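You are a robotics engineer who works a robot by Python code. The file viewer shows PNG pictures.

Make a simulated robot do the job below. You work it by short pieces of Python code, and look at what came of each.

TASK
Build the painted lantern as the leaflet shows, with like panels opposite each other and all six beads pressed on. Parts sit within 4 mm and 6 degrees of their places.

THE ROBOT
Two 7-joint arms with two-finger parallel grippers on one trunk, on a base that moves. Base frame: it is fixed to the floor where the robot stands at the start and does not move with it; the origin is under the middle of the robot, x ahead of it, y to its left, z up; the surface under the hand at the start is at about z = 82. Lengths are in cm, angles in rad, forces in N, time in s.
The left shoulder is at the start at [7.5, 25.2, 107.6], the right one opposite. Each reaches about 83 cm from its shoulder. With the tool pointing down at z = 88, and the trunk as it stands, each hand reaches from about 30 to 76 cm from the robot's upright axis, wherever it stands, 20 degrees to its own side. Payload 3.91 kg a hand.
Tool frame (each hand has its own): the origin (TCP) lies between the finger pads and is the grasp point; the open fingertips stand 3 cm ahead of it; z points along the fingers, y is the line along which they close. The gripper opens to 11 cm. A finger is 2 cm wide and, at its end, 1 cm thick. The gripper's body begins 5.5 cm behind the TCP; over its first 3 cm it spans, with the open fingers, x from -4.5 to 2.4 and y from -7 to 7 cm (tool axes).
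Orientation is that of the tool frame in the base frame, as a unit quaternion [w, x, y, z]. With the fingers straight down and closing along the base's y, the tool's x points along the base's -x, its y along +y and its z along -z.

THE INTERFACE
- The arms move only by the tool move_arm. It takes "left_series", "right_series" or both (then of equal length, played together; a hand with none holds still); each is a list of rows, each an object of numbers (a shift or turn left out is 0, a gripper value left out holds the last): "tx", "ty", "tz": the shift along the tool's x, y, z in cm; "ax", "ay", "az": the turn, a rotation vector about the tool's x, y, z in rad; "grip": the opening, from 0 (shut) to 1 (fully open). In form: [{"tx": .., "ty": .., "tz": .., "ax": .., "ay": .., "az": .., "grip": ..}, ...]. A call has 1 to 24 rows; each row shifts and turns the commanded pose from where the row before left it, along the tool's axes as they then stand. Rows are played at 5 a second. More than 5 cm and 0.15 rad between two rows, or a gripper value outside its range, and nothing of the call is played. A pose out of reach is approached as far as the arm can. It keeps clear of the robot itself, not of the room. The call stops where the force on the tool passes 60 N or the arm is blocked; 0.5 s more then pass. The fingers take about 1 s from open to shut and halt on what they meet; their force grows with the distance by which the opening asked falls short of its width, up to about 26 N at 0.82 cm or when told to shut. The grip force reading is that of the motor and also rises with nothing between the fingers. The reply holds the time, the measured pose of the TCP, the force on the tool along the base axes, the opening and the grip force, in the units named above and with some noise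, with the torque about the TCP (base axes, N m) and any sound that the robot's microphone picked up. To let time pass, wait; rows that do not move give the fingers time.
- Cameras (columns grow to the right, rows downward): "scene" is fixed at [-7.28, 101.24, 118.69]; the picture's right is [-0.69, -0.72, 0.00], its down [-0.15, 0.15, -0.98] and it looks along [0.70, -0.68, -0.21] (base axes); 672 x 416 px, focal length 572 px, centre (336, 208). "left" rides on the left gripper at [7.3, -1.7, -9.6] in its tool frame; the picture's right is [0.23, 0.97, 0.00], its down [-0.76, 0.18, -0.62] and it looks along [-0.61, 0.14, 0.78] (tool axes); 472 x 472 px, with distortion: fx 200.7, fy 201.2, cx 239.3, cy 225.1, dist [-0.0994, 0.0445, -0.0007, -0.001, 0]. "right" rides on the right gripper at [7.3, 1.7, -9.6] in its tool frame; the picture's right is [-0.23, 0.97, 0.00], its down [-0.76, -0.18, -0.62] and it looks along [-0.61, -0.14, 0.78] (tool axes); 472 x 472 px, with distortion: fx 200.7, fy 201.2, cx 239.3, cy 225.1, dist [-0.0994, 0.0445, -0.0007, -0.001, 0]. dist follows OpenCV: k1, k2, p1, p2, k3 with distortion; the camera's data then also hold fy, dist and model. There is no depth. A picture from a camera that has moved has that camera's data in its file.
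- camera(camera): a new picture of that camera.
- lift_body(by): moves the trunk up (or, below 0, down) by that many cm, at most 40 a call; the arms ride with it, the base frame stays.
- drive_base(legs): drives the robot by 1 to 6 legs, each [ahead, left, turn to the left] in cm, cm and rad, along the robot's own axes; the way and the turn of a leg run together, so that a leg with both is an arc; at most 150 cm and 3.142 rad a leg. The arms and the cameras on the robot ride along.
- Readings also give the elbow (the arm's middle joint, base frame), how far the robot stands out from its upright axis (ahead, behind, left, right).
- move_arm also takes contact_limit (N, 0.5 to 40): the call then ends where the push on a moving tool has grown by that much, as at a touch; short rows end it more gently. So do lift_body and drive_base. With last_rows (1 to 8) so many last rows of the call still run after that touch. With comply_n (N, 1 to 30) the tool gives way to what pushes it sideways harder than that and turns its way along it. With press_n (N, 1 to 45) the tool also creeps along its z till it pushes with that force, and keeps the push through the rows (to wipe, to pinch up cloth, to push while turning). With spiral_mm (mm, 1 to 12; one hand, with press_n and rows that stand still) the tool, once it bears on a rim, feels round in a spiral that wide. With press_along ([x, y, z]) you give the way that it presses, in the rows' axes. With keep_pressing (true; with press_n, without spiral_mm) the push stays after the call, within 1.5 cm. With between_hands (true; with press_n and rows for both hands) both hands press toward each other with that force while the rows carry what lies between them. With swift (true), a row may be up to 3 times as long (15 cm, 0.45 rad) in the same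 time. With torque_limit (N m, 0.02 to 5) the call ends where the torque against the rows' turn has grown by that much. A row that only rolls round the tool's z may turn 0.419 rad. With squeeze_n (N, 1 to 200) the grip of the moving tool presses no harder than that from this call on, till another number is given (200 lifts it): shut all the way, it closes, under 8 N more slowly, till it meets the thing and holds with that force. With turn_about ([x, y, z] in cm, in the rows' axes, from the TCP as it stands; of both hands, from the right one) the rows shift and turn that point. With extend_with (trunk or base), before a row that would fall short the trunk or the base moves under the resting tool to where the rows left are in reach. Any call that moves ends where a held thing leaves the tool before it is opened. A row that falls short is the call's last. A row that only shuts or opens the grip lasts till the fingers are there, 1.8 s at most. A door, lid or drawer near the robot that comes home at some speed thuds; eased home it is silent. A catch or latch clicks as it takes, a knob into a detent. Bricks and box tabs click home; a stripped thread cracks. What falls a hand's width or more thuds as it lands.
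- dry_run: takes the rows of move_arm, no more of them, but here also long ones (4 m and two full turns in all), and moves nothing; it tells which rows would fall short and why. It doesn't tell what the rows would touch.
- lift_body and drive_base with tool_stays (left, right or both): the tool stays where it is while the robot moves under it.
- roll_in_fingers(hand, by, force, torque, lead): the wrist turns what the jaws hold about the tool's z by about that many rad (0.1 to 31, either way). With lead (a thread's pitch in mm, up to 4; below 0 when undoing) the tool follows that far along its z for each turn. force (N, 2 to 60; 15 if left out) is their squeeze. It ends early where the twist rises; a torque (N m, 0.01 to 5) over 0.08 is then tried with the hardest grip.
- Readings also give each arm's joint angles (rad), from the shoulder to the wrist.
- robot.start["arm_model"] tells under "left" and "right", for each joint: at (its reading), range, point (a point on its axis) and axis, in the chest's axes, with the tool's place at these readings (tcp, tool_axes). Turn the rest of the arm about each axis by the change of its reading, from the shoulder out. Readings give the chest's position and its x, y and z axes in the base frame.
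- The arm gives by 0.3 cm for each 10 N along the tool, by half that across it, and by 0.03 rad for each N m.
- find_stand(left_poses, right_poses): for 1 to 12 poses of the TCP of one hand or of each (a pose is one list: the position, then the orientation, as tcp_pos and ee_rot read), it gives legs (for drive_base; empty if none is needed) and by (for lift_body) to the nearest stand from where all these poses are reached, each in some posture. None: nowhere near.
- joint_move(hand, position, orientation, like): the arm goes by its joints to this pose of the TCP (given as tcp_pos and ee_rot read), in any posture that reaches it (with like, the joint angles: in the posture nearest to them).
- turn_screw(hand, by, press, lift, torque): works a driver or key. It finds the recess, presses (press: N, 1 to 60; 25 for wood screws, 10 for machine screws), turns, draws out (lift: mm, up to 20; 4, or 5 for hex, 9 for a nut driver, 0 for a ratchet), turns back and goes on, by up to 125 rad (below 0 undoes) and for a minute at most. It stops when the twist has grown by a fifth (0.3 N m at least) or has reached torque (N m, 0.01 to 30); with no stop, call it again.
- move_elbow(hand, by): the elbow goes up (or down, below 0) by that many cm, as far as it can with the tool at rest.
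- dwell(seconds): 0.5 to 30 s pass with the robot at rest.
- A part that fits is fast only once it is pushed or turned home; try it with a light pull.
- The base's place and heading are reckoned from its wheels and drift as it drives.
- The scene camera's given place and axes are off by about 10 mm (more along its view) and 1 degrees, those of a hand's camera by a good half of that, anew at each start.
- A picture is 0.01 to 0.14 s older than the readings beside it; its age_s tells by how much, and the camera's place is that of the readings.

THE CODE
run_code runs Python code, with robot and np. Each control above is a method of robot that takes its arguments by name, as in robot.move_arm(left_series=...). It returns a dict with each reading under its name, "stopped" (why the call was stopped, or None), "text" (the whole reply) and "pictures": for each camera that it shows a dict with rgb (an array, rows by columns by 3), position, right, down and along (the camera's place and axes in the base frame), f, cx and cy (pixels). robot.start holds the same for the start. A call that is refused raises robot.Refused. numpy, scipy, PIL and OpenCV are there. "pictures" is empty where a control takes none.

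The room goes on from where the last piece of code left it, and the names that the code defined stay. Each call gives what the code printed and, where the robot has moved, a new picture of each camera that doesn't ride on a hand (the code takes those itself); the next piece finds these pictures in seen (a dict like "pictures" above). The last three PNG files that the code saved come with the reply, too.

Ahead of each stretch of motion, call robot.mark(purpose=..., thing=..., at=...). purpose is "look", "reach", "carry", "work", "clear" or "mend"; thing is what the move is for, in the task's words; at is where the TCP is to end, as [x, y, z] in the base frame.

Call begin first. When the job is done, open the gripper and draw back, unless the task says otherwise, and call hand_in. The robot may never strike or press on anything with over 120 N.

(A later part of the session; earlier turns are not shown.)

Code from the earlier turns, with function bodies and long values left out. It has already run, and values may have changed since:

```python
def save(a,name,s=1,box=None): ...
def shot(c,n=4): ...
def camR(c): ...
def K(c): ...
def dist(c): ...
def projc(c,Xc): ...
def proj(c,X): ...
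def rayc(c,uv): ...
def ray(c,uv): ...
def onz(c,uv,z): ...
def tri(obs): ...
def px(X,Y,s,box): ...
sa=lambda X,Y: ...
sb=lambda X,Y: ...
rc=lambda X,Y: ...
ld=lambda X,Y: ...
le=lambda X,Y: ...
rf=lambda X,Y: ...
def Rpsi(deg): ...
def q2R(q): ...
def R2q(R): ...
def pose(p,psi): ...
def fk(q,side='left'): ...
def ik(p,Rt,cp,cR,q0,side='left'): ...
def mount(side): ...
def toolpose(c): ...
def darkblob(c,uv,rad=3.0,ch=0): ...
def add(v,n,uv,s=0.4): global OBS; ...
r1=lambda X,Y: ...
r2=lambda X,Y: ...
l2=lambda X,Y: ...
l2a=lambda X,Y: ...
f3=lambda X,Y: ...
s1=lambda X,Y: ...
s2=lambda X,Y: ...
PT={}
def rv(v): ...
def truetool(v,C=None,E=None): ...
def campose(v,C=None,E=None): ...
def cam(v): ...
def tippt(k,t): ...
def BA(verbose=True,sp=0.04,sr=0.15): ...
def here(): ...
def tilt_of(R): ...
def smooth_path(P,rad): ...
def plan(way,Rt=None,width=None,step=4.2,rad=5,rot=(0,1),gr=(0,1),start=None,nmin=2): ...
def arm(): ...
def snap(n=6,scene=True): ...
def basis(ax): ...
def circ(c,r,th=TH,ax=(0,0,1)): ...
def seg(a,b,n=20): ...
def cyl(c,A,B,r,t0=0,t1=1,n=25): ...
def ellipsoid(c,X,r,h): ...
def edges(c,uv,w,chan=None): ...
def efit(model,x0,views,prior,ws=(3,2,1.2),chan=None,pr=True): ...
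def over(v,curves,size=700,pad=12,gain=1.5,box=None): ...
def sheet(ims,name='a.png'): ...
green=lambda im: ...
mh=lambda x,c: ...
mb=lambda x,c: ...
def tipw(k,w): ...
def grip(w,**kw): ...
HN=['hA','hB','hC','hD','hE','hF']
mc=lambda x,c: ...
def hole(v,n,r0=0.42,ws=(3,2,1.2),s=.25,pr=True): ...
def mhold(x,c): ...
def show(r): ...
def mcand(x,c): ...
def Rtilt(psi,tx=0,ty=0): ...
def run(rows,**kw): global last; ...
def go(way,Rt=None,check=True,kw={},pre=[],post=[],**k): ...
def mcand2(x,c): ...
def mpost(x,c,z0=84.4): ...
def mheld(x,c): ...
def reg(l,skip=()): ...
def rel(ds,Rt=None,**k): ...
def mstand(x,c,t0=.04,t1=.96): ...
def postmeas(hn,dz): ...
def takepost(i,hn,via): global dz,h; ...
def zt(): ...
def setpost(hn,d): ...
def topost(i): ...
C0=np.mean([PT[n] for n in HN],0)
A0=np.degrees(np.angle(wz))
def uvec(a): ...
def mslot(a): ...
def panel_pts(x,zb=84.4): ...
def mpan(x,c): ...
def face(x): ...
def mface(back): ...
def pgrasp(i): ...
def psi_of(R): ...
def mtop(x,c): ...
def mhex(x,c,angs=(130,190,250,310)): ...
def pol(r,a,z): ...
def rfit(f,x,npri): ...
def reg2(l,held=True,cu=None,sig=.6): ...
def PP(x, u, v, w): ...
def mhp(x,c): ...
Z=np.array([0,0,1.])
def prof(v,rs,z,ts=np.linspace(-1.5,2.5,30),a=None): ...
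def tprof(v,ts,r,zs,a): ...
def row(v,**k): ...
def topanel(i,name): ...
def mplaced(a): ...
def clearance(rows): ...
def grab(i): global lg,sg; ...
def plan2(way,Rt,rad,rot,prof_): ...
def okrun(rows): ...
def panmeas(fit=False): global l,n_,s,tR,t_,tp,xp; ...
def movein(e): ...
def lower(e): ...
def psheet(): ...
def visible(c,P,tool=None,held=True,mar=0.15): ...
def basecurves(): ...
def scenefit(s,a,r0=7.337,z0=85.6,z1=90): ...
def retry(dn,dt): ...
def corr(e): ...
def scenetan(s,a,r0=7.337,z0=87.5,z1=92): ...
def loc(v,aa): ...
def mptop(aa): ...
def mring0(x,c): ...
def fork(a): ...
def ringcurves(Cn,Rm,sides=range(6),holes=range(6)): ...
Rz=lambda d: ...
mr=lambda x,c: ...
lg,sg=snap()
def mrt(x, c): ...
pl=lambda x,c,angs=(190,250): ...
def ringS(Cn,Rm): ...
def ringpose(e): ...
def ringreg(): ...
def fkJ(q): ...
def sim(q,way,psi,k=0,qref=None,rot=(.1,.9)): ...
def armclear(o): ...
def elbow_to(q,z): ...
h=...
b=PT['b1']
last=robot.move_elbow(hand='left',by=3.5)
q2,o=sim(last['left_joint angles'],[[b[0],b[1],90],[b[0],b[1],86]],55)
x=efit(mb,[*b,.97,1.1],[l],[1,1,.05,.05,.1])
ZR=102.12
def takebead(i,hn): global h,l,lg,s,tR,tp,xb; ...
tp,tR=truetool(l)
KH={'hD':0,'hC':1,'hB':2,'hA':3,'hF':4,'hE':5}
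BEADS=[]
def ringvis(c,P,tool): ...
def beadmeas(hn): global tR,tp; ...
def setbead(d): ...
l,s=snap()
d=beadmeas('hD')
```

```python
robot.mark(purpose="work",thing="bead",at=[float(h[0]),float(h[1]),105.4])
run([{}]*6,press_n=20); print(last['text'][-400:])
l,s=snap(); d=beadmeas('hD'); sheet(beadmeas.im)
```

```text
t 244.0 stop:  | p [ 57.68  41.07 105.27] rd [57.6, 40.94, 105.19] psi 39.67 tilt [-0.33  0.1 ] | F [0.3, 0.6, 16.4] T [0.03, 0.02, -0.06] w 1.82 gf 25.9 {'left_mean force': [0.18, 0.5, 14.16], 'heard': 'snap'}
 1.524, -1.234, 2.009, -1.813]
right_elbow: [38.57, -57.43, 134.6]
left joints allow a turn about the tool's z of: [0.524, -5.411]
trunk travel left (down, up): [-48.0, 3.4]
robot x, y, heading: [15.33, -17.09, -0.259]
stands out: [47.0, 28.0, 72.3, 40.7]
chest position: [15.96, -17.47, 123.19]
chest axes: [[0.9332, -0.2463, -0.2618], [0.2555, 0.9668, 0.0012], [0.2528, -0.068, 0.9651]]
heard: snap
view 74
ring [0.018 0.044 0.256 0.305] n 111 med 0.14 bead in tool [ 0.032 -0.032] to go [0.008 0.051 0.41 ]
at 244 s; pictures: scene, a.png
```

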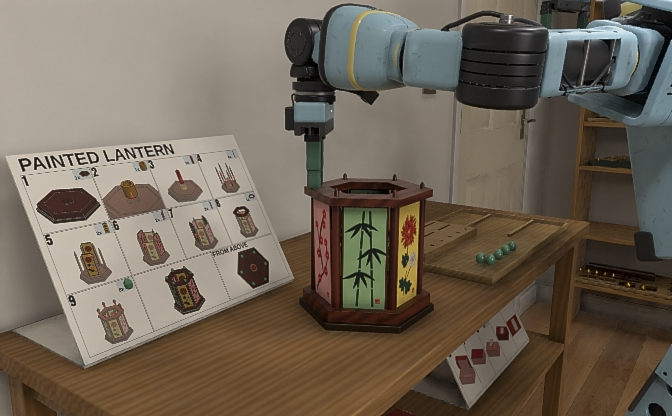

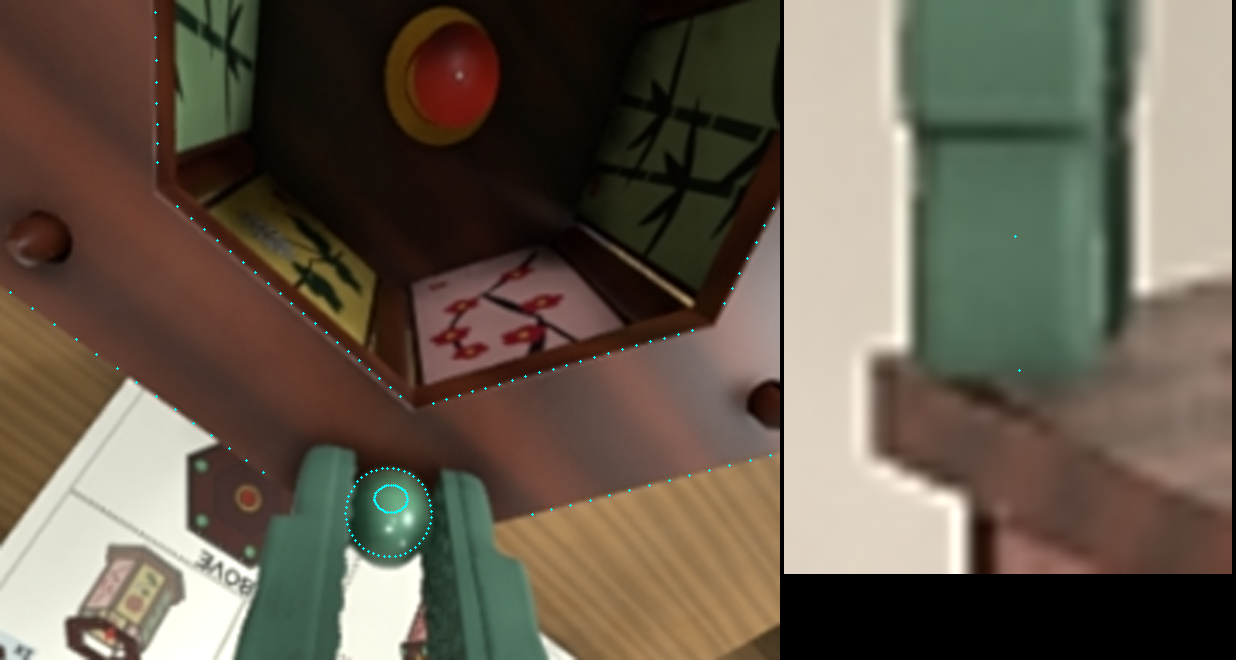

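```python
run([row(.35*Z),row(.3*Z),{},{}])
l,s=snap(); d=beadmeas('hD')
sheet([over('S73',[],600,box=[295,165,345,215]),over(s,[],600,box=[295,165,345,215])])
sheet([over(v,[],450,box=[210,170,270,230]) for v in('L72','L74',l)],'b.png')
```

```text
t 244.8 stop:  | p [ 57.72  41.08 105.32] rd [57.65, 41.2, 105.19] psi 39.76 tilt [-0.04  0.42] | F [-0.5, -0.4, 0.9] T [-0.03, -0.06, -0.01] w 1.78 gf 25.9 {'left_mean force': [0.09, -0.28, 2.16]}
view 75
ring [ 0.03  -0.034  0.329  0.413] n 111 med 0.14 bead in tool [ 0.034 -0.041] to go [-0.013  0.003  0.429]
at 245 s; pictures: scene, a.png, b.png
```

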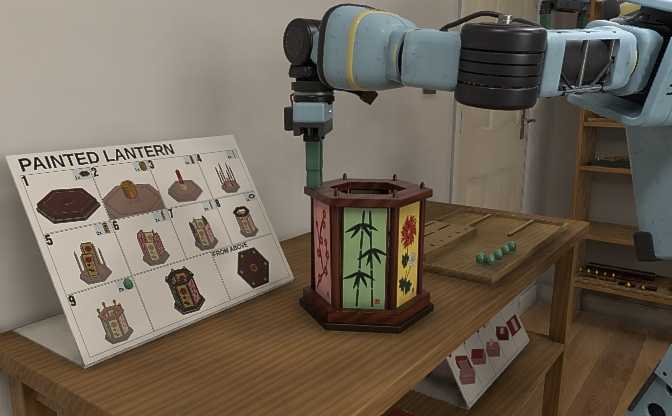

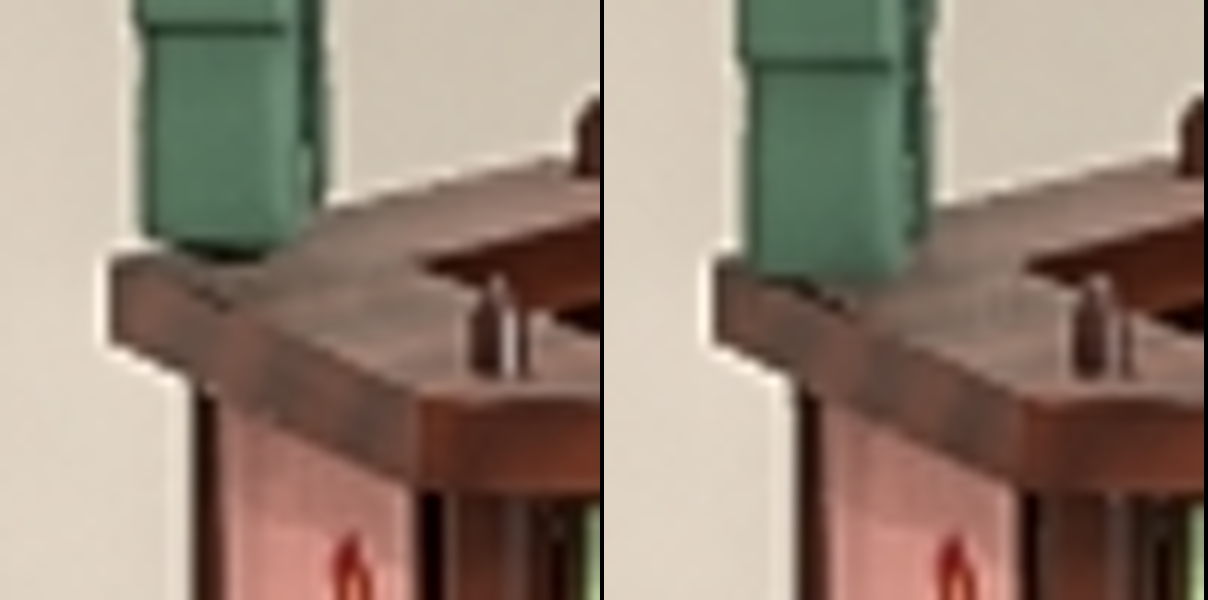

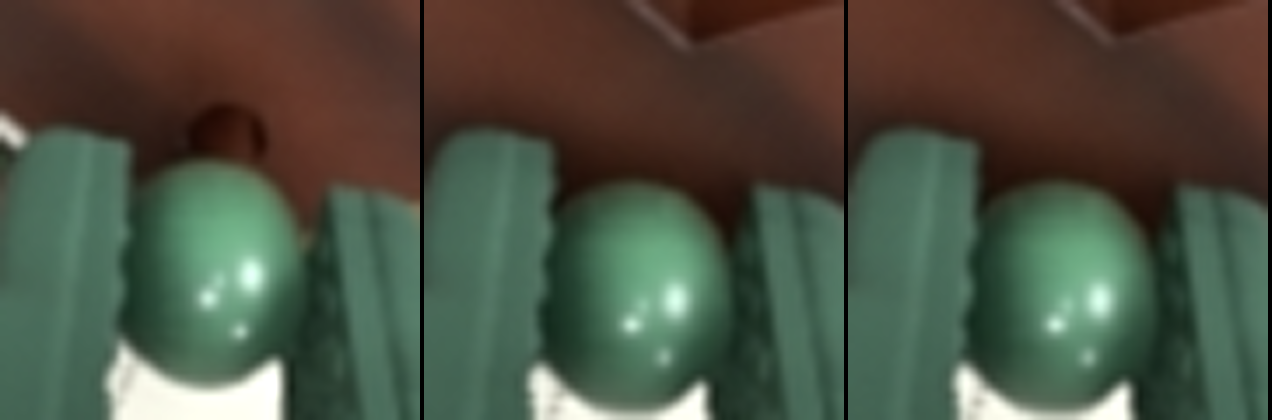

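```python
run([row(.3*Z),{},{},{}])
l,s=snap(); d=beadmeas('hD')
sheet([over('S75',[],600,box=[295,165,345,215]),over(s,[],600,box=[295,165,345,215])])
```

```text
t 245.7 stop:  | p [ 57.59  41.16 105.32] rd [57.65, 41.19, 105.46] psi 39.72 tilt [0.15 0.29] | F [-0.7, 1.1, 0.1] T [0.02, 0.0, -0.05] w 1.78 gf 25.9 {'left_mean force': [0.22, -0.03, -0.31], 'heard': 'pop'}
view 76
ring [-0.101  0.05   0.125  0.312] n 113 med 0.18 bead in tool [ 0.027 -0.049] to go [-0.001 -0.016  0.226]
at 246 s; pictures: scene, a.png
```

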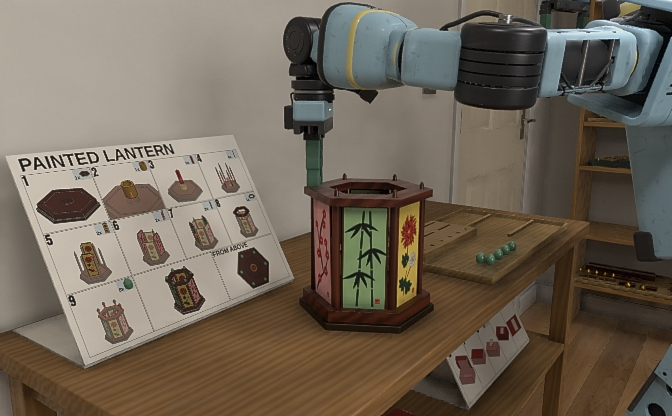

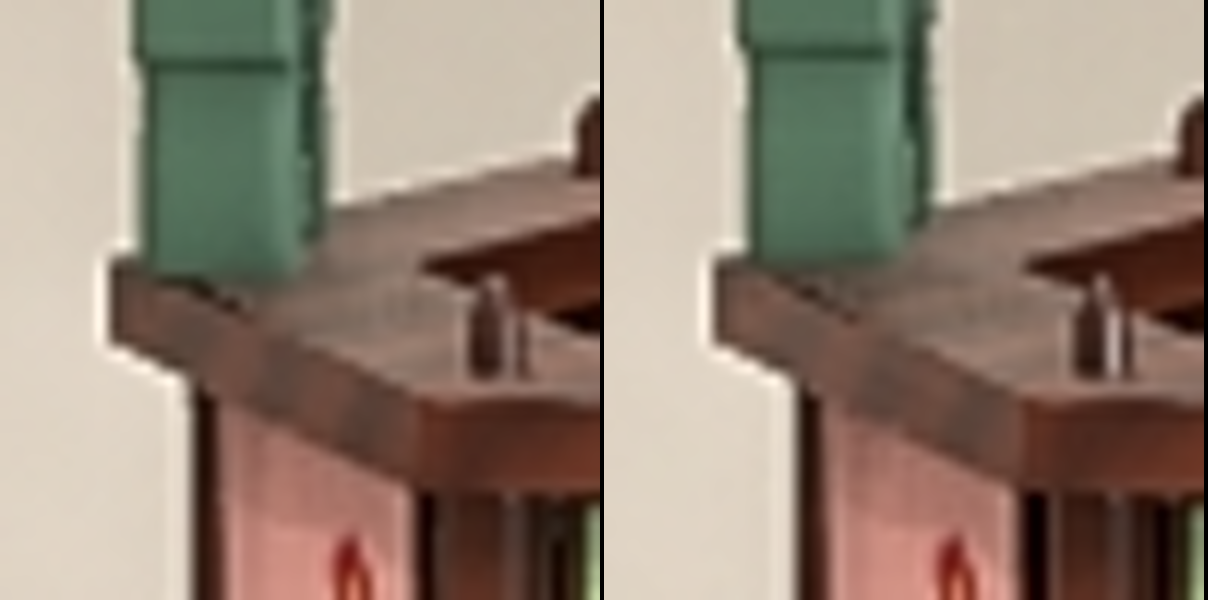

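```python
robot.mark(purpose="mend",thing="bead",at=[float(h[0]),float(h[1]),105.5])
run([dict(grip=2.5/11),row(.3*Z),dict(grip=0)],squeeze_n=200)
run([row(.7*Z),row(.8*Z)])
l,s=snap(); d=beadmeas('hD'); sheet(beadmeas.im)
```

```text
t 246.9 stop:  | p [ 57.62  41.11 105.76] rd [57.65, 41.12, 105.81] psi 39.73 tilt [0.02 0.25] | F [0.5, -0.5, -0.9] T [0.0, 0.03, 0.0] w 1.78 gf 26.0 {}
t 247.7 stop:  | p [ 57.61  41.1  107.2 ] rd [57.67, 41.08, 107.26] psi 39.72 tilt [-0.04  0.31] | F [0.9, 0.1, -1.1] T [0.02, -0.01, 0.03] w 1.78 gf 25.7 {}
view 77
ring [-0.049 -0.027  0.146  0.035] n 118 med 0.11 bead in tool [ 0.131 -0.064] to go [ 0.124 -0.003 -1.637]
at 248 s; pictures: scene, a.png
```

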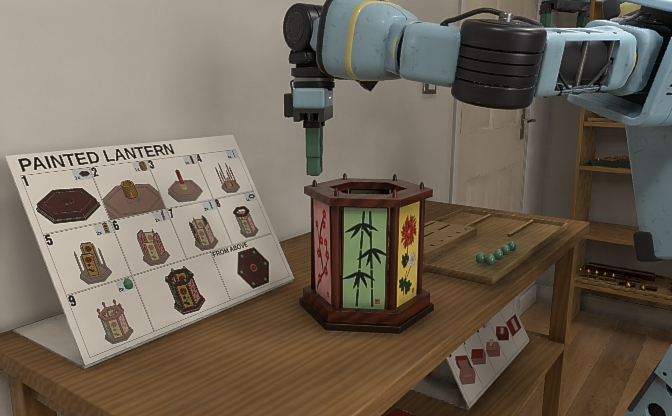

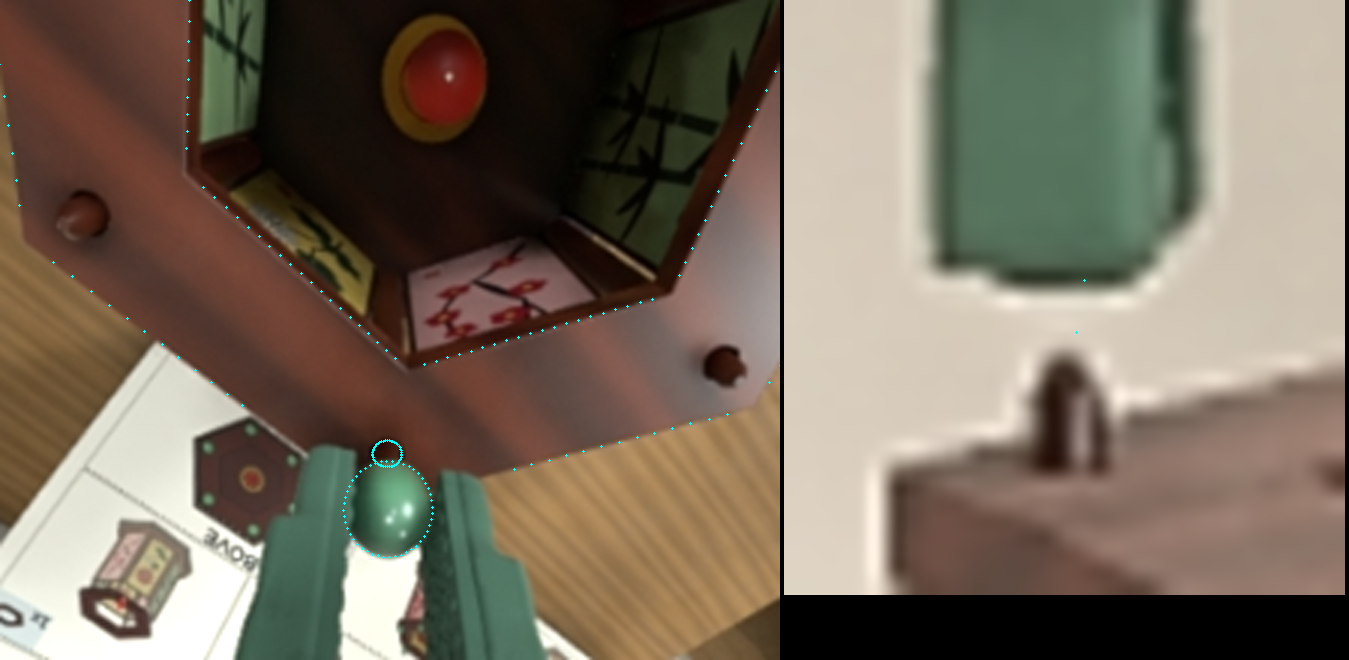

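```python
run([row([.03,0,-.4])]+[row(-.33*Z)]*4,contact_limit=5)
if 'heard' not in last: run([{}]*4,press_n=12)
l,s=snap(); d=beadmeas('hD')
sheet([over(v,[],450,box=[210,170,270,230]) for v in('L77',l)]+[over(s,[],450,box=[295,165,345,215])],'b.png')
```

```text
t 249.0 stop:  | p [ 57.7   41.06 105.69] rd [57.6, 41.07, 105.6] psi 39.74 tilt [0.12 0.29] | F [-0.2, 1.0, 1.9] T [0.02, 0.0, -0.02] w 1.78 gf 25.8 {}
t 250.0 stop:  | p [ 57.79  41.02 105.56] rd [57.82, 41.12, 105.59] psi 39.65 tilt [-0.11  0.28] | F [-1.0, -0.5, 11.7] T [-0.02, 0.05, 0.0] w 1.78 gf 26.2 {'left_mean force': [-0.2, 0.0, 8.46], 'heard': 'snap'}
view 78
ring [ 0.051 -0.06   0.256  0.01 ] n 112 med 0.12 bead in tool [ 0.126 -0.048] to go [0.039 0.037 0.116]
at 250 s; pictures: scene, b.png
```

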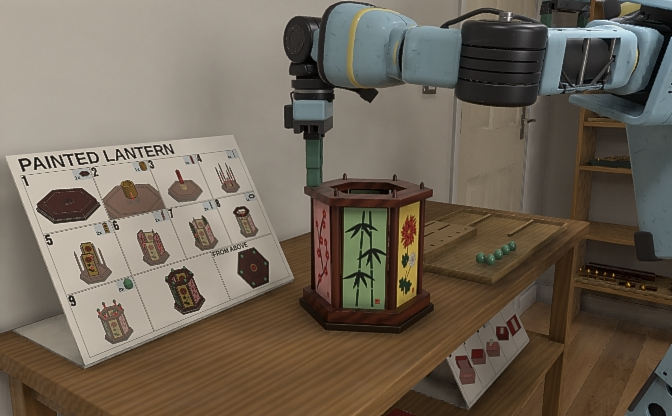

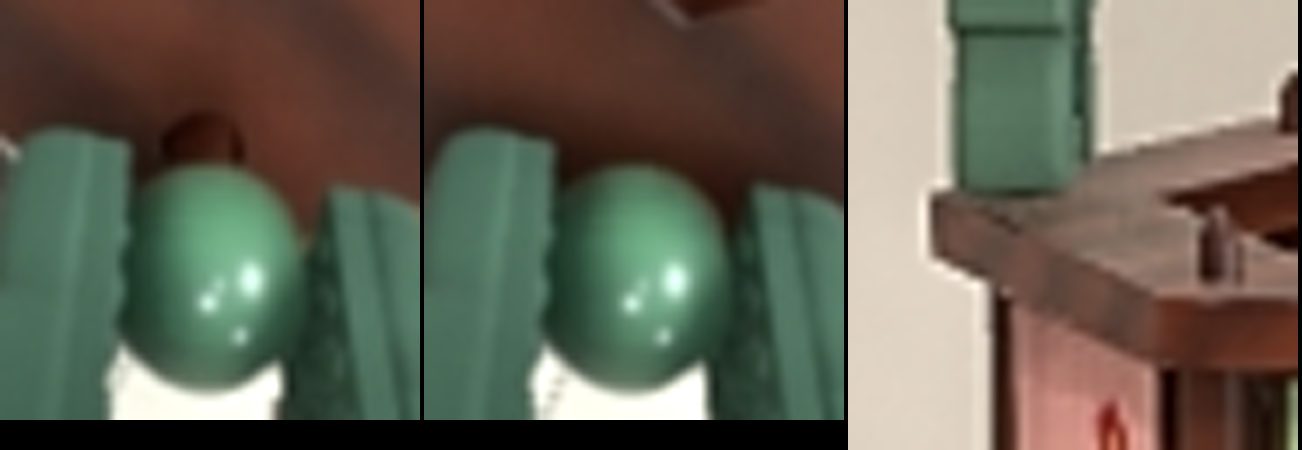

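```python
run([row(.42*Z),{},{},{},{}])
for k in range(3):
    f=last['left_mean force'][2]
    if f<-1.5 or 'heard' in last: break
    run([row(min(max((f+2)*.03,.05),.1)*Z),{},{},{}])
l,s=snap(); d=beadmeas('hD')
sheet([over(v,[],600,box=[295,165,345,215]) for v in('S78',s)],'b.png')
```

```text
t 251.1 stop:  | p [ 57.76  41.06 105.57] rd [57.8, 41.15, 105.59] psi 39.69 tilt [-0.04  0.34] | F [0.5, -0.2, 2.2] T [-0.02, -0.03, -0.01] w 1.78 gf 25.6 {'left_mean force': [0.2, -0.15, 2.98]}
t 252.0 stop:  | p [ 57.71  41.1  105.52] rd [57.8, 41.15, 105.59] psi 39.74 tilt [0.02 0.33] | F [-0.1, 0.2, 0.2] T [-0.02, -0.05, 0.0] w 1.78 gf 25.9 {'left_mean force': [0.49, 0.09, 0.08]}
t 252.9 stop:  | p [ 57.72  41.1  105.52] rd [57.81, 41.15, 105.59] psi 39.73 tilt [0.04 0.33] | F [0.0, -0.7, -1.2] T [-0.01, -0.03, -0.01] w 1.78 gf 26.5 {'left_mean force': [0.38, -0.27, -0.19]}
t 253.8 stop:  | p [ 57.69  41.15 105.53] rd [57.83, 41.09, 105.48] psi 39.85 tilt [0.11 0.34] | F [0.4, 0.1, -0.4] T [0.0, 0.01, 0.0] w 1.78 gf 26.1 {'left_mean force': [-0.18, -0.09, -0.99]}
view 79
ring [-0.044  0.015  0.2    0.191] n 112 med 0.11 bead in tool [ 0.126 -0.05 ] to go [0.038 0.01  0.092]
at 254 s; pictures: scene, b.png
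```

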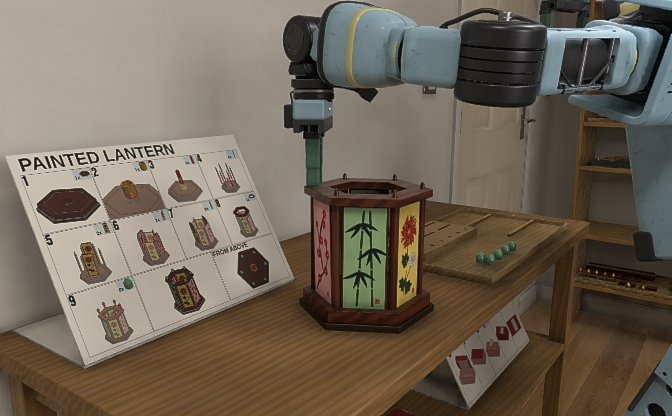

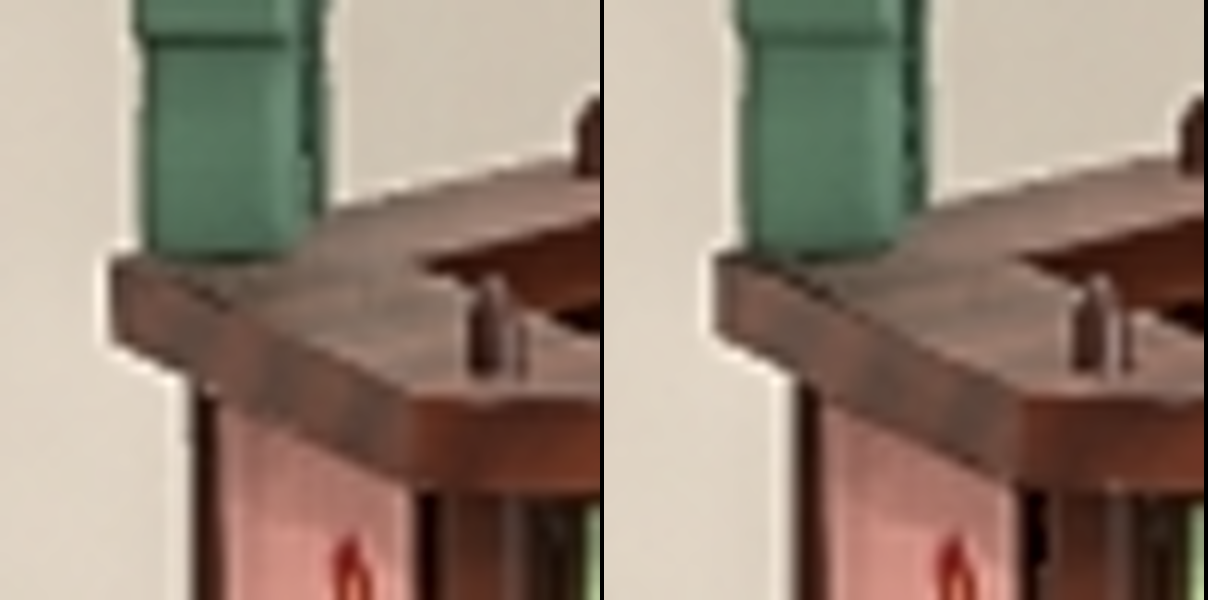

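```python
def ringz(v):
    Cn=np.r_[C0[:2],ZR]; out=[]
    for k in (5,4,3):
        y=efit(lambda x,c:[ringcurves(Cn+x[0]*Z,Rz(A0),[k],[])[0][2:12]],[0],[v],[1],ws=(2,1.2),pr=False); out.append(y[0])
    for k in (0,1):
        y=efit(lambda x,c:[ringcurves(Cn+(x[0]-1.2)*Z,Rz(A0),[k],[])[0][3:17]],[0],[v],[1],ws=(2,1.2),pr=False); out.append(y[0])
    return np.array(out)
for k in range(72,80): print(k,ringz('S%d'%k))
run([row(.1*Z),{},{},{},{}])
l,s=snap(); d=beadmeas('hD'); print(ringz(s))
```

```text
72 [-0.001  0.011  0.03  -0.083 -0.15 ]
73 [-0.001  0.006  0.023 -0.085 -0.151]
74 [-0.003  0.012  0.03  -0.08  -0.15 ]
75 [-0.01   0.004  0.011 -0.073 -0.158]
76 [-0.017  0.004  0.027 -0.077 -0.156]
77 [-0.015  0.005  0.033 -0.078 -0.155]
78 [-0.015  0.006  0.028 -0.082 -0.152]
79 [ 0.039  0.038  0.031 -0.091 -0.15 ]
t 254.9 stop:  | p [ 57.7   41.17 105.68] rd [57.79, 41.13, 105.82] psi 39.70 tilt [0.06 0.26] | F [-0.8, 0.1, -1.9] T [-0.01, -0.01, -0.01] w 1.78 gf 26.5 {'left_mean force': [0.06, -0.01, -1.1]}
view 80
ring [-0.043  0.057  0.307  0.063] n 112 med 0.19 bead in tool [ 0.126 -0.05 ] to go [0.044 0.011 0.048]
[ 0.137  0.118  0.02  -0.084 -0.144]
at 255 s; pictures: scene
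```

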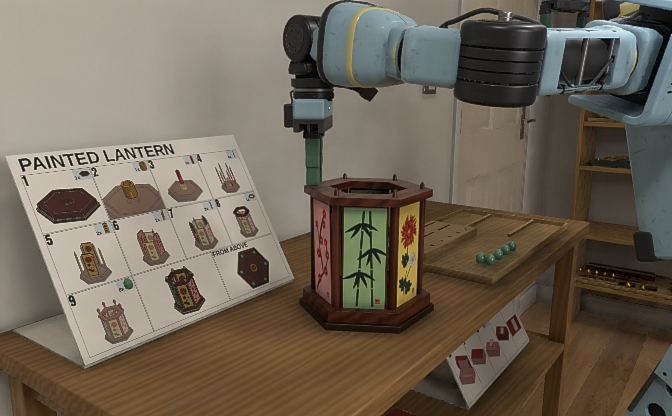

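```python
def leave(hn):
    p=here()[0]
    robot.mark(purpose="clear",thing="bead",at=[float(p[0]),float(p[1]),109])
    run([row(-.22*Z),dict(grip=2.3/11),dict(grip=3.1/11)]); BEADS.append(hn)
    assert 'heard' not in last
def tobead(i,psi):
    global l,s
    p=here()[0]; b=PT['b%d'%i]
    way=[[p[0],p[1],109],[55.5,18,109],[max(b[0]+1,51.5),b[1]+.5,96.5],[b[0],b[1],91.5],[b[0],b[1],88.8]]
    q,o=sim(last['left_joint angles'],way,psi); print('armclear',armclear(o)); assert armclear(o)>1.4
    robot.mark(purpose="reach",thing="bead",at=[float(b[0]),float(b[1]),85.8])
    go(way,psi,rot=(.15,.85),rad=[1.4,6,4,2]); arm()
    l,s=snap()
leave('hD')
tobead(2,10)
im=over(s,[],700,box=[295,160,440,215]); print(ringz(s))
b=PT['b2']; x=efit(mb,[*b,.97,1.05],[l],[1,1,.001,.05,.1],ws=(4,2,1.2)); x6=efit(mb,[*PT['b6'],.97,1.05],[l],[1,1,.001,.05,.1],ws=(4,2,1.2)); tp,tR=truetool(l); print(tR.T@(x[:3]-tp),tR.T@(x6[:3]-tp))
sheet([im,over(l,mb(x,cam(l))+mb(x6,cam(l)),600,pad=40)])
```

```text
t 256.0 stop:  | p [ 57.66  41.2  105.51] rd [57.78, 41.12, 105.5] psi 39.67 tilt [-0.03  0.33] | F [-0.1, 0.0, 0.3] T [-0.01, 0.0, 0.02] w 3.09 gf 0.0 {'left_mean force': [-0.19, 0.2, -0.27]}
armclear 4.2
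t 259.6 stop:  | p [48.45  1.12 88.89] rd [48.33, 1.2, 88.78] psi 9.77 tilt [0.09 0.11] | F [-0.1, 0.6, -1.0] T [0.03, -0.01, 0.02] w 3.09 gf 0.0 {}
q [1.67, 1.121, -1.986, 2.405, -2.054, 1.258, -1.337] elbow [47.73, 30.13, 118.61] chest [16.13, -17.31, 123.14]
view 81
[-0.011  0.006  0.013 -0.092 -0.155]
fit [48.537  1.158 83.564  1.02   1.217] medres 0.14 ok 0.98
fit [50.704  1.633 83.564  0.919  1.045] medres 0.17 ok 0.82
[-0.104  0.028  5.33 ] [-2.32   0.127  5.326]
at 260 s; pictures: scene, a.png
```

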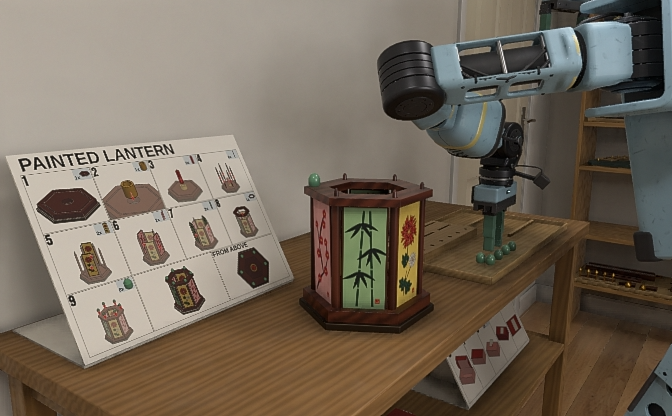

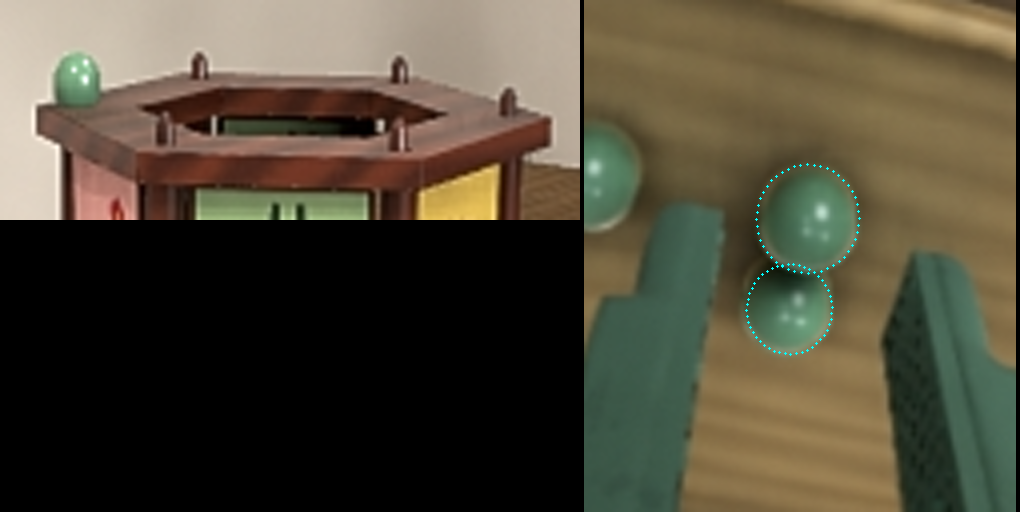

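```python
def pressbead(hn):
    global l,s
    d=beadmeas(hn); assert np.abs(d[:2]).max()<.55
    ims=beadmeas.im
    robot.mark(purpose="work",thing="bead",at=[float(h[0]),float(h[1]),105.5])
    run([row([d[0],d[1],min(d[2]+1.45,-.1)]),row(-.25*Z)]+[row(-.33*Z)]*4,contact_limit=5)
    snapd=last.get('heard')
    assert zt()<106.05,'not down'
    run([{}]*5,press_n=12); snapd=snapd or last.get('heard')
    if not snapd: sheet(ims); raise RuntimeError('no snap')
    f=last['left_wrist_force'][2]
    run([row(f*.044*Z),row(.14*Z),row(.13*Z),{},{},{}])
    l,s=snap(); print('ring',ringz(s)); sheet(ims+[over(s,[],500,box=[295,160,440,215])])
    return 'heard' not in last
takebead(2,'hC')
print(pressbead('hC'))
```

```text
fit [48.537  1.158 83.564  1.02   1.217] medres 0.14 ok 0.98
t 260.8 stop:  | p [48.51  1.21 85.83] rd [48.57, 1.16, 85.97] psi 9.67 tilt [0.2  0.12] | F [0.4, 0.0, 0.3] T [0.06, -0.03, -0.03] w 3.09 gf 0.1 {}
t 261.3 stop:  | p [48.5   1.22 85.82] rd [48.57, 1.17, 85.96] psi 9.67 tilt [0.2  0.12] | F [-0.7, 0.1, 0.6] T [-0.01, -0.01, 0.02] w 1.77 gf 26.1 {'left_mean force': [-0.04, -0.36, -0.01]}
view 82
armclear 2.6 [ 2.11  2.06 -1.59  1.76 -1.66  1.82 -2.49]
t 265.2 stop:  | p [ 49.86  43.86 107.31] rd [49.96, 43.91, 107.38] psi 39.49 tilt [0.18 0.13] | F [0.6, -0.2, 0.4] T [0.03, 0.02, -0.01] w 1.77 gf 25.8 {}
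q [1.908, 2.061, -1.491, 1.759, -1.574, 1.717, -2.496] elbow [19.98, 39.48, 121.99] chest [16.15, -17.33, 123.1]
view 83
ring [-0.112  0.038  0.127 -0.082] n 136 med 0.16 bead in tool [ 0.141 -0.058] to go [-0.107  0.195 -1.765]
t 266.8 stop:  | p [ 49.87  44.07 105.65] rd [50.01, 44.22, 105.6] psi 39.47 tilt [0.2  0.18] | F [-0.4, 0.0, 1.4] T [-0.02, 0.06, 0.0] w 1.77 gf 26.6 {'heard': 'snap'}
t 268.0 stop:  | p [ 49.91  44.06 105.56] rd [49.94, 44.06, 105.55] psi 39.54 tilt [-0.08  0.04] | F [0.1, 1.0, 11.8] T [0.0, 0.02, 0.01] w 1.77 gf 26.2 {'left_mean force': [-0.11, -0.3, 9.57]}
t 269.3 stop:  | p [ 49.93  44.19 105.87] rd [49.95, 44.17, 105.9] psi 39.50 tilt [0.05 0.2 ] | F [-0.2, 0.2, -2.0] T [0.0, -0.04, -0.02] w 1.77 gf 26.0 {'left_mean force': [0.39, -0.21, -1.27]}
view 84
ring [ 0.077 -0.001  0.084 -0.094 -0.123]
True
at 269 s; pictures: scene, a.png
```

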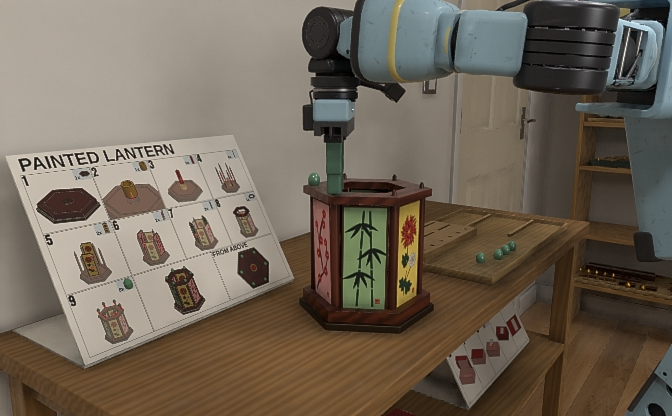

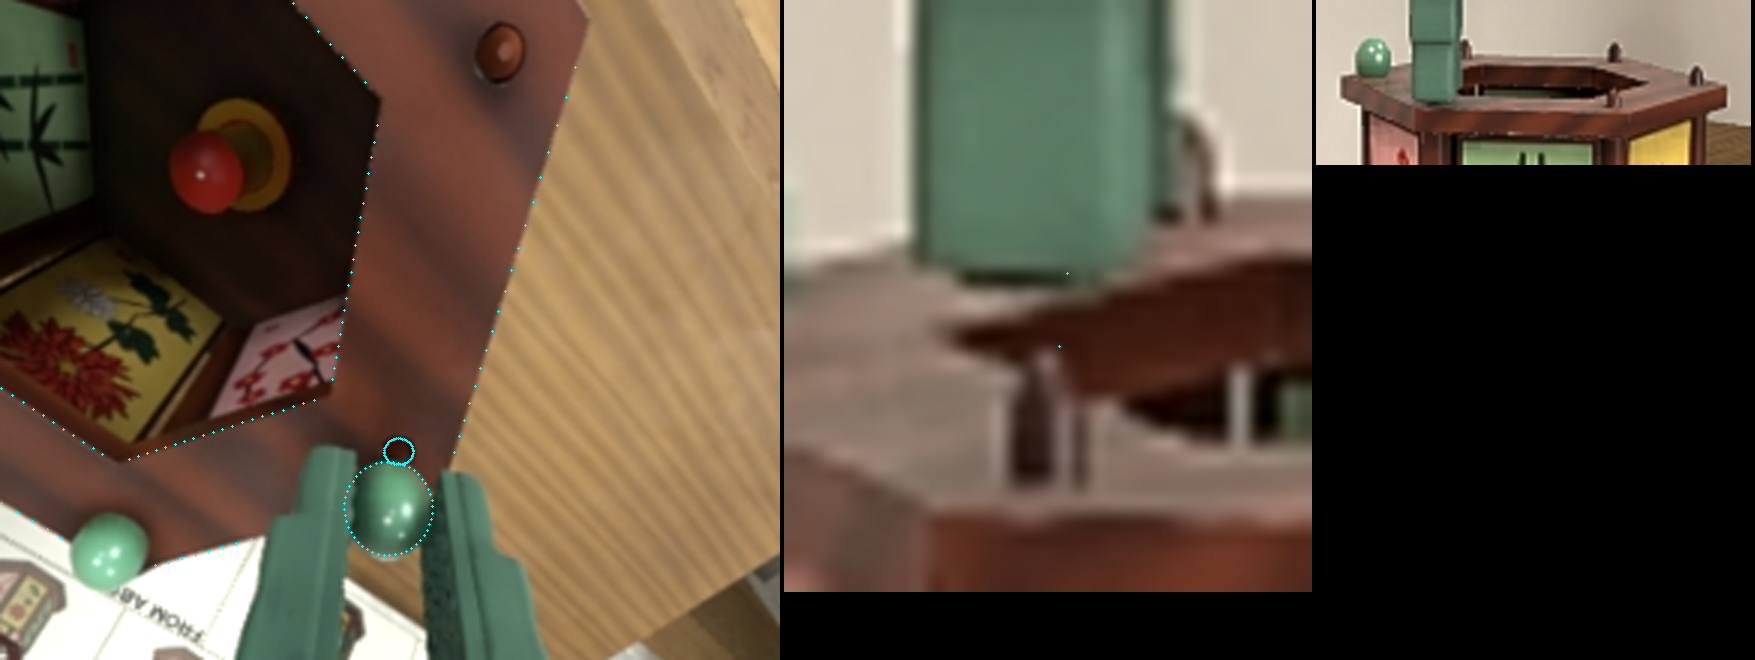

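```python
leave('hC')
tobead(6,55)
takebead(6,'hE')
print(pressbead('hE'))
```

```text
t 270.2 stop:  | p [ 49.89  44.11 105.66] rd [50.01, 44.25, 105.79] psi 39.80 tilt [0.08 0.1 ] | F [0.5, 0.6, 0.5] T [0.0, -0.01, -0.03] w 3.1 gf 0.1 {'left_mean force': [-0.04, -0.07, -0.16]}
armclear 2.7
t 274.1 stop:  | p [50.47  1.75 88.85] rd [50.46, 1.67, 88.89] psi 54.95 tilt [ 0.06 -0.04] | F [-0.6, 0.3, 0.4] T [-0.01, -0.01, 0.02] w 3.1 gf 0.0 {}
q [1.48, 1.159, -1.733, 2.354, -2.03, 1.337, -0.661] elbow [46.37, 31.41, 116.48] chest [16.22, -17.39, 123.0]
view 85
fit [50.705  1.656 83.564  0.981  1.045] medres 0.14 ok 0.94
t 275.1 stop:  | p [50.66  1.44 85.83] rd [50.81, 1.46, 85.83] psi 54.88 tilt [ 0.03 -0.13] | F [0.1, 0.6, 0.0] T [-0.03, 0.0, 0.01] w 3.1 gf 0.0 {}
t 275.7 stop:  | p [50.66  1.44 85.83] rd [50.82, 1.46, 85.83] psi 54.89 tilt [ 0.01 -0.12] | F [0.5, 0.6, 0.2] T [-0.03, 0.0, -0.02] w 1.71 gf 26.2 {'left_mean force': [-0.04, -0.16, 0.19]}
view 86
armclear 1.3 [ 1.87  1.77 -1.49  1.83 -1.55  1.68 -2.12]
Traceback (most recent call last):
  File "code91", line 4, in <module>
    takebead(6,'hE')
    ~~~~~~~~^^^^^^^^
  File "code80", line 12, in takebead
    q,o=sim(last['left_joint angles'],way,40); print('armclear',armclear(o),q.round(2)); assert armclear(o)>1.4
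                                                                                                ^^^^^^^^^^^^^^^
AssertionError
at 276 s; pictures: scene
```

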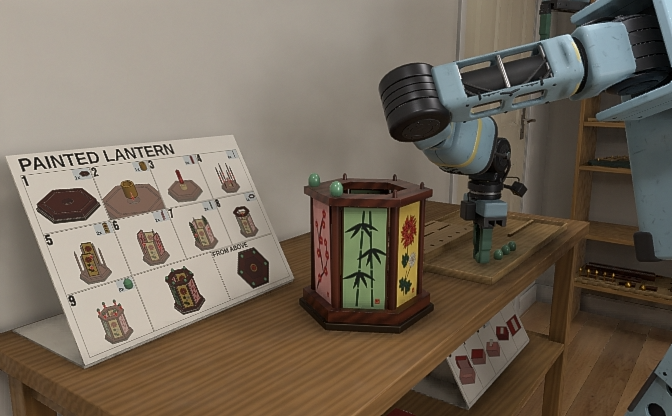

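```python
p=here()[0]; h=PT['hE']
robot.mark(purpose="carry",thing="bead",at=[float(h[0]),float(h[1]),105.4])
go([[p[0],p[1],90],[52,p[1]+1,97],[56,17,109],[h[0],h[1],109],[h[0],h[1],107.4]],40,rot=(.15,.85),rad=[2.5,4,6,1.4]); arm()
l,s=snap(); d=beadmeas('hE'); sheet(beadmeas.im)
sheet([over(v,[],450,box=[210,170,270,230]) for v in('L72','L83',l)],'b.png')
for i in(3,4,5):
    b=PT['b%d'%i]; q,o=sim(last['left_joint angles'],[[55.5,18,109],[51.5,b[1]+.5,96.5],[b[0],b[1],91.5],[b[0],b[1],85.8]],60); print(i,q.round(2),o[-1,3],armclear(o))
```

```text
t 278.9 stop:  | p [ 59.24  32.7  107.22] rd [59.3, 32.66, 107.22] psi 40.02 tilt [-0.18  0.29] | F [-0.1, 0.5, -0.6] T [0.01, -0.01, 0.01] w 1.71 gf 25.1 {}
q [1.866, 1.772, -1.484, 1.834, -1.543, 1.679, -2.122] elbow [29.09, 39.63, 122.74] chest [16.07, -17.35, 123.3]
view 87
ring [-0.032 -0.     0.135  0.034] n 156 med 0.20 bead in tool [-0.028 -0.129] to go [-0.14  -0.017 -1.669]
3 [ 1.43  0.96 -1.79  2.28 -2.12  1.33 -0.42] [ 49.655  26.394 113.756] 1.6
4 [ 1.45  0.82 -1.77  2.21 -2.08  1.35 -0.37] [ 52.075  22.321 112.857] 1.6
5 [ 1.47  0.7  -1.77  2.13 -2.05  1.37 -0.33] [ 53.669  18.707 112.354] 3.1
at 279 s; pictures: scene, a.png, b.png
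```

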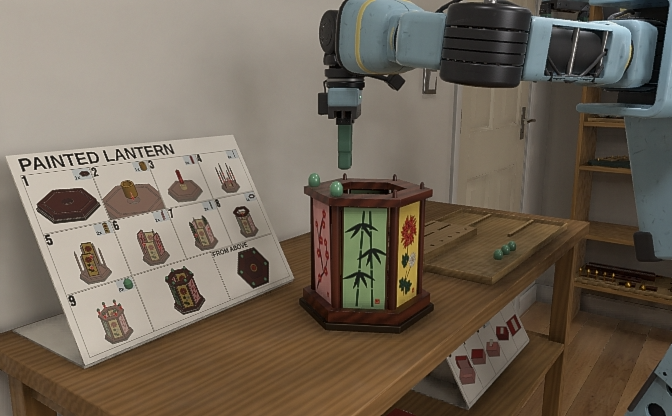

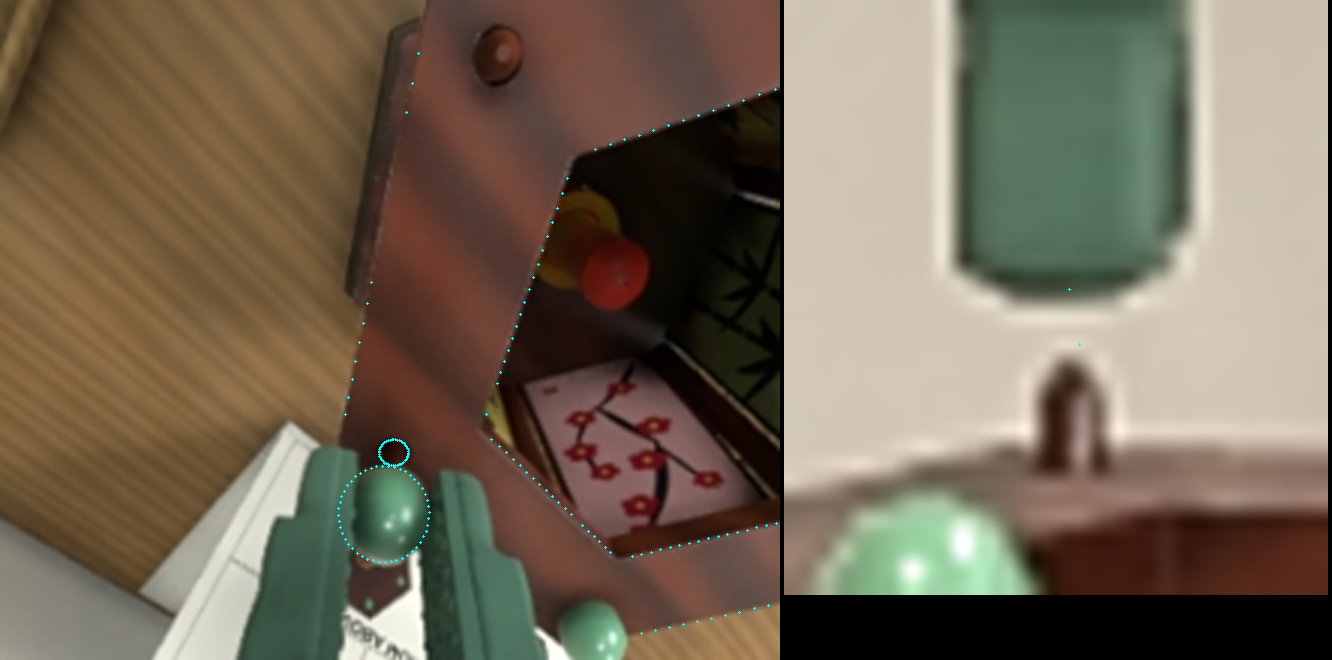

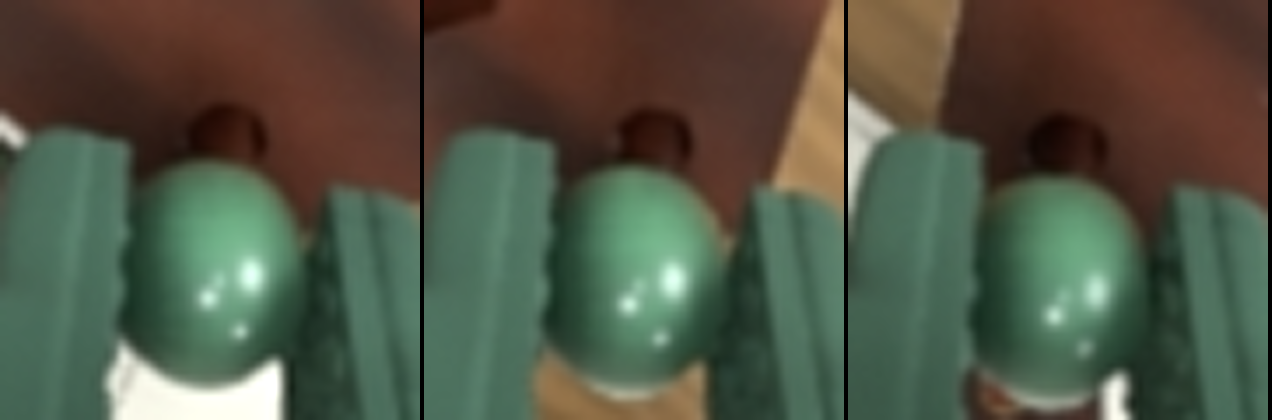

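```python
print(pressbead('hE'))
```

```text
ring [-0.032 -0.     0.135  0.034] n 156 med 0.20 bead in tool [-0.028 -0.129] to go [-0.14  -0.017 -1.669]
t 280.5 stop:  | p [ 59.11  32.72 105.47] rd [59.08, 32.73, 105.54] psi 39.87 tilt [-0.27  0.16] | F [-0.4, -0.7, 0.5] T [0.08, -0.01, 0.02] w 1.71 gf 26.1 {'heard': 'snap'}
t 281.7 stop:  | p [ 59.2   32.58 105.54] rd [59.14, 32.54, 105.57] psi 39.83 tilt [-0.35  0.1 ] | F [-0.3, -0.1, 11.5] T [0.08, 0.03, -0.02] w 1.71 gf 25.9 {'left_mean force': [-0.1, 0.53, 9.82]}
t 283.0 stop:  | p [ 59.11  32.89 105.85] rd [59.12, 32.72, 105.73] psi 39.95 tilt [-0.14  0.1 ] | F [-0.3, 0.6, -1.4] T [0.01, 0.01, 0.02] w 1.71 gf 26.3 {'left_mean force': [-0.03, 0.21, -1.16]}
view 88
ring [ 0.168  0.214  0.143 -0.098 -0.16 ]
True
at 283 s; pictures: scene, a.png
```

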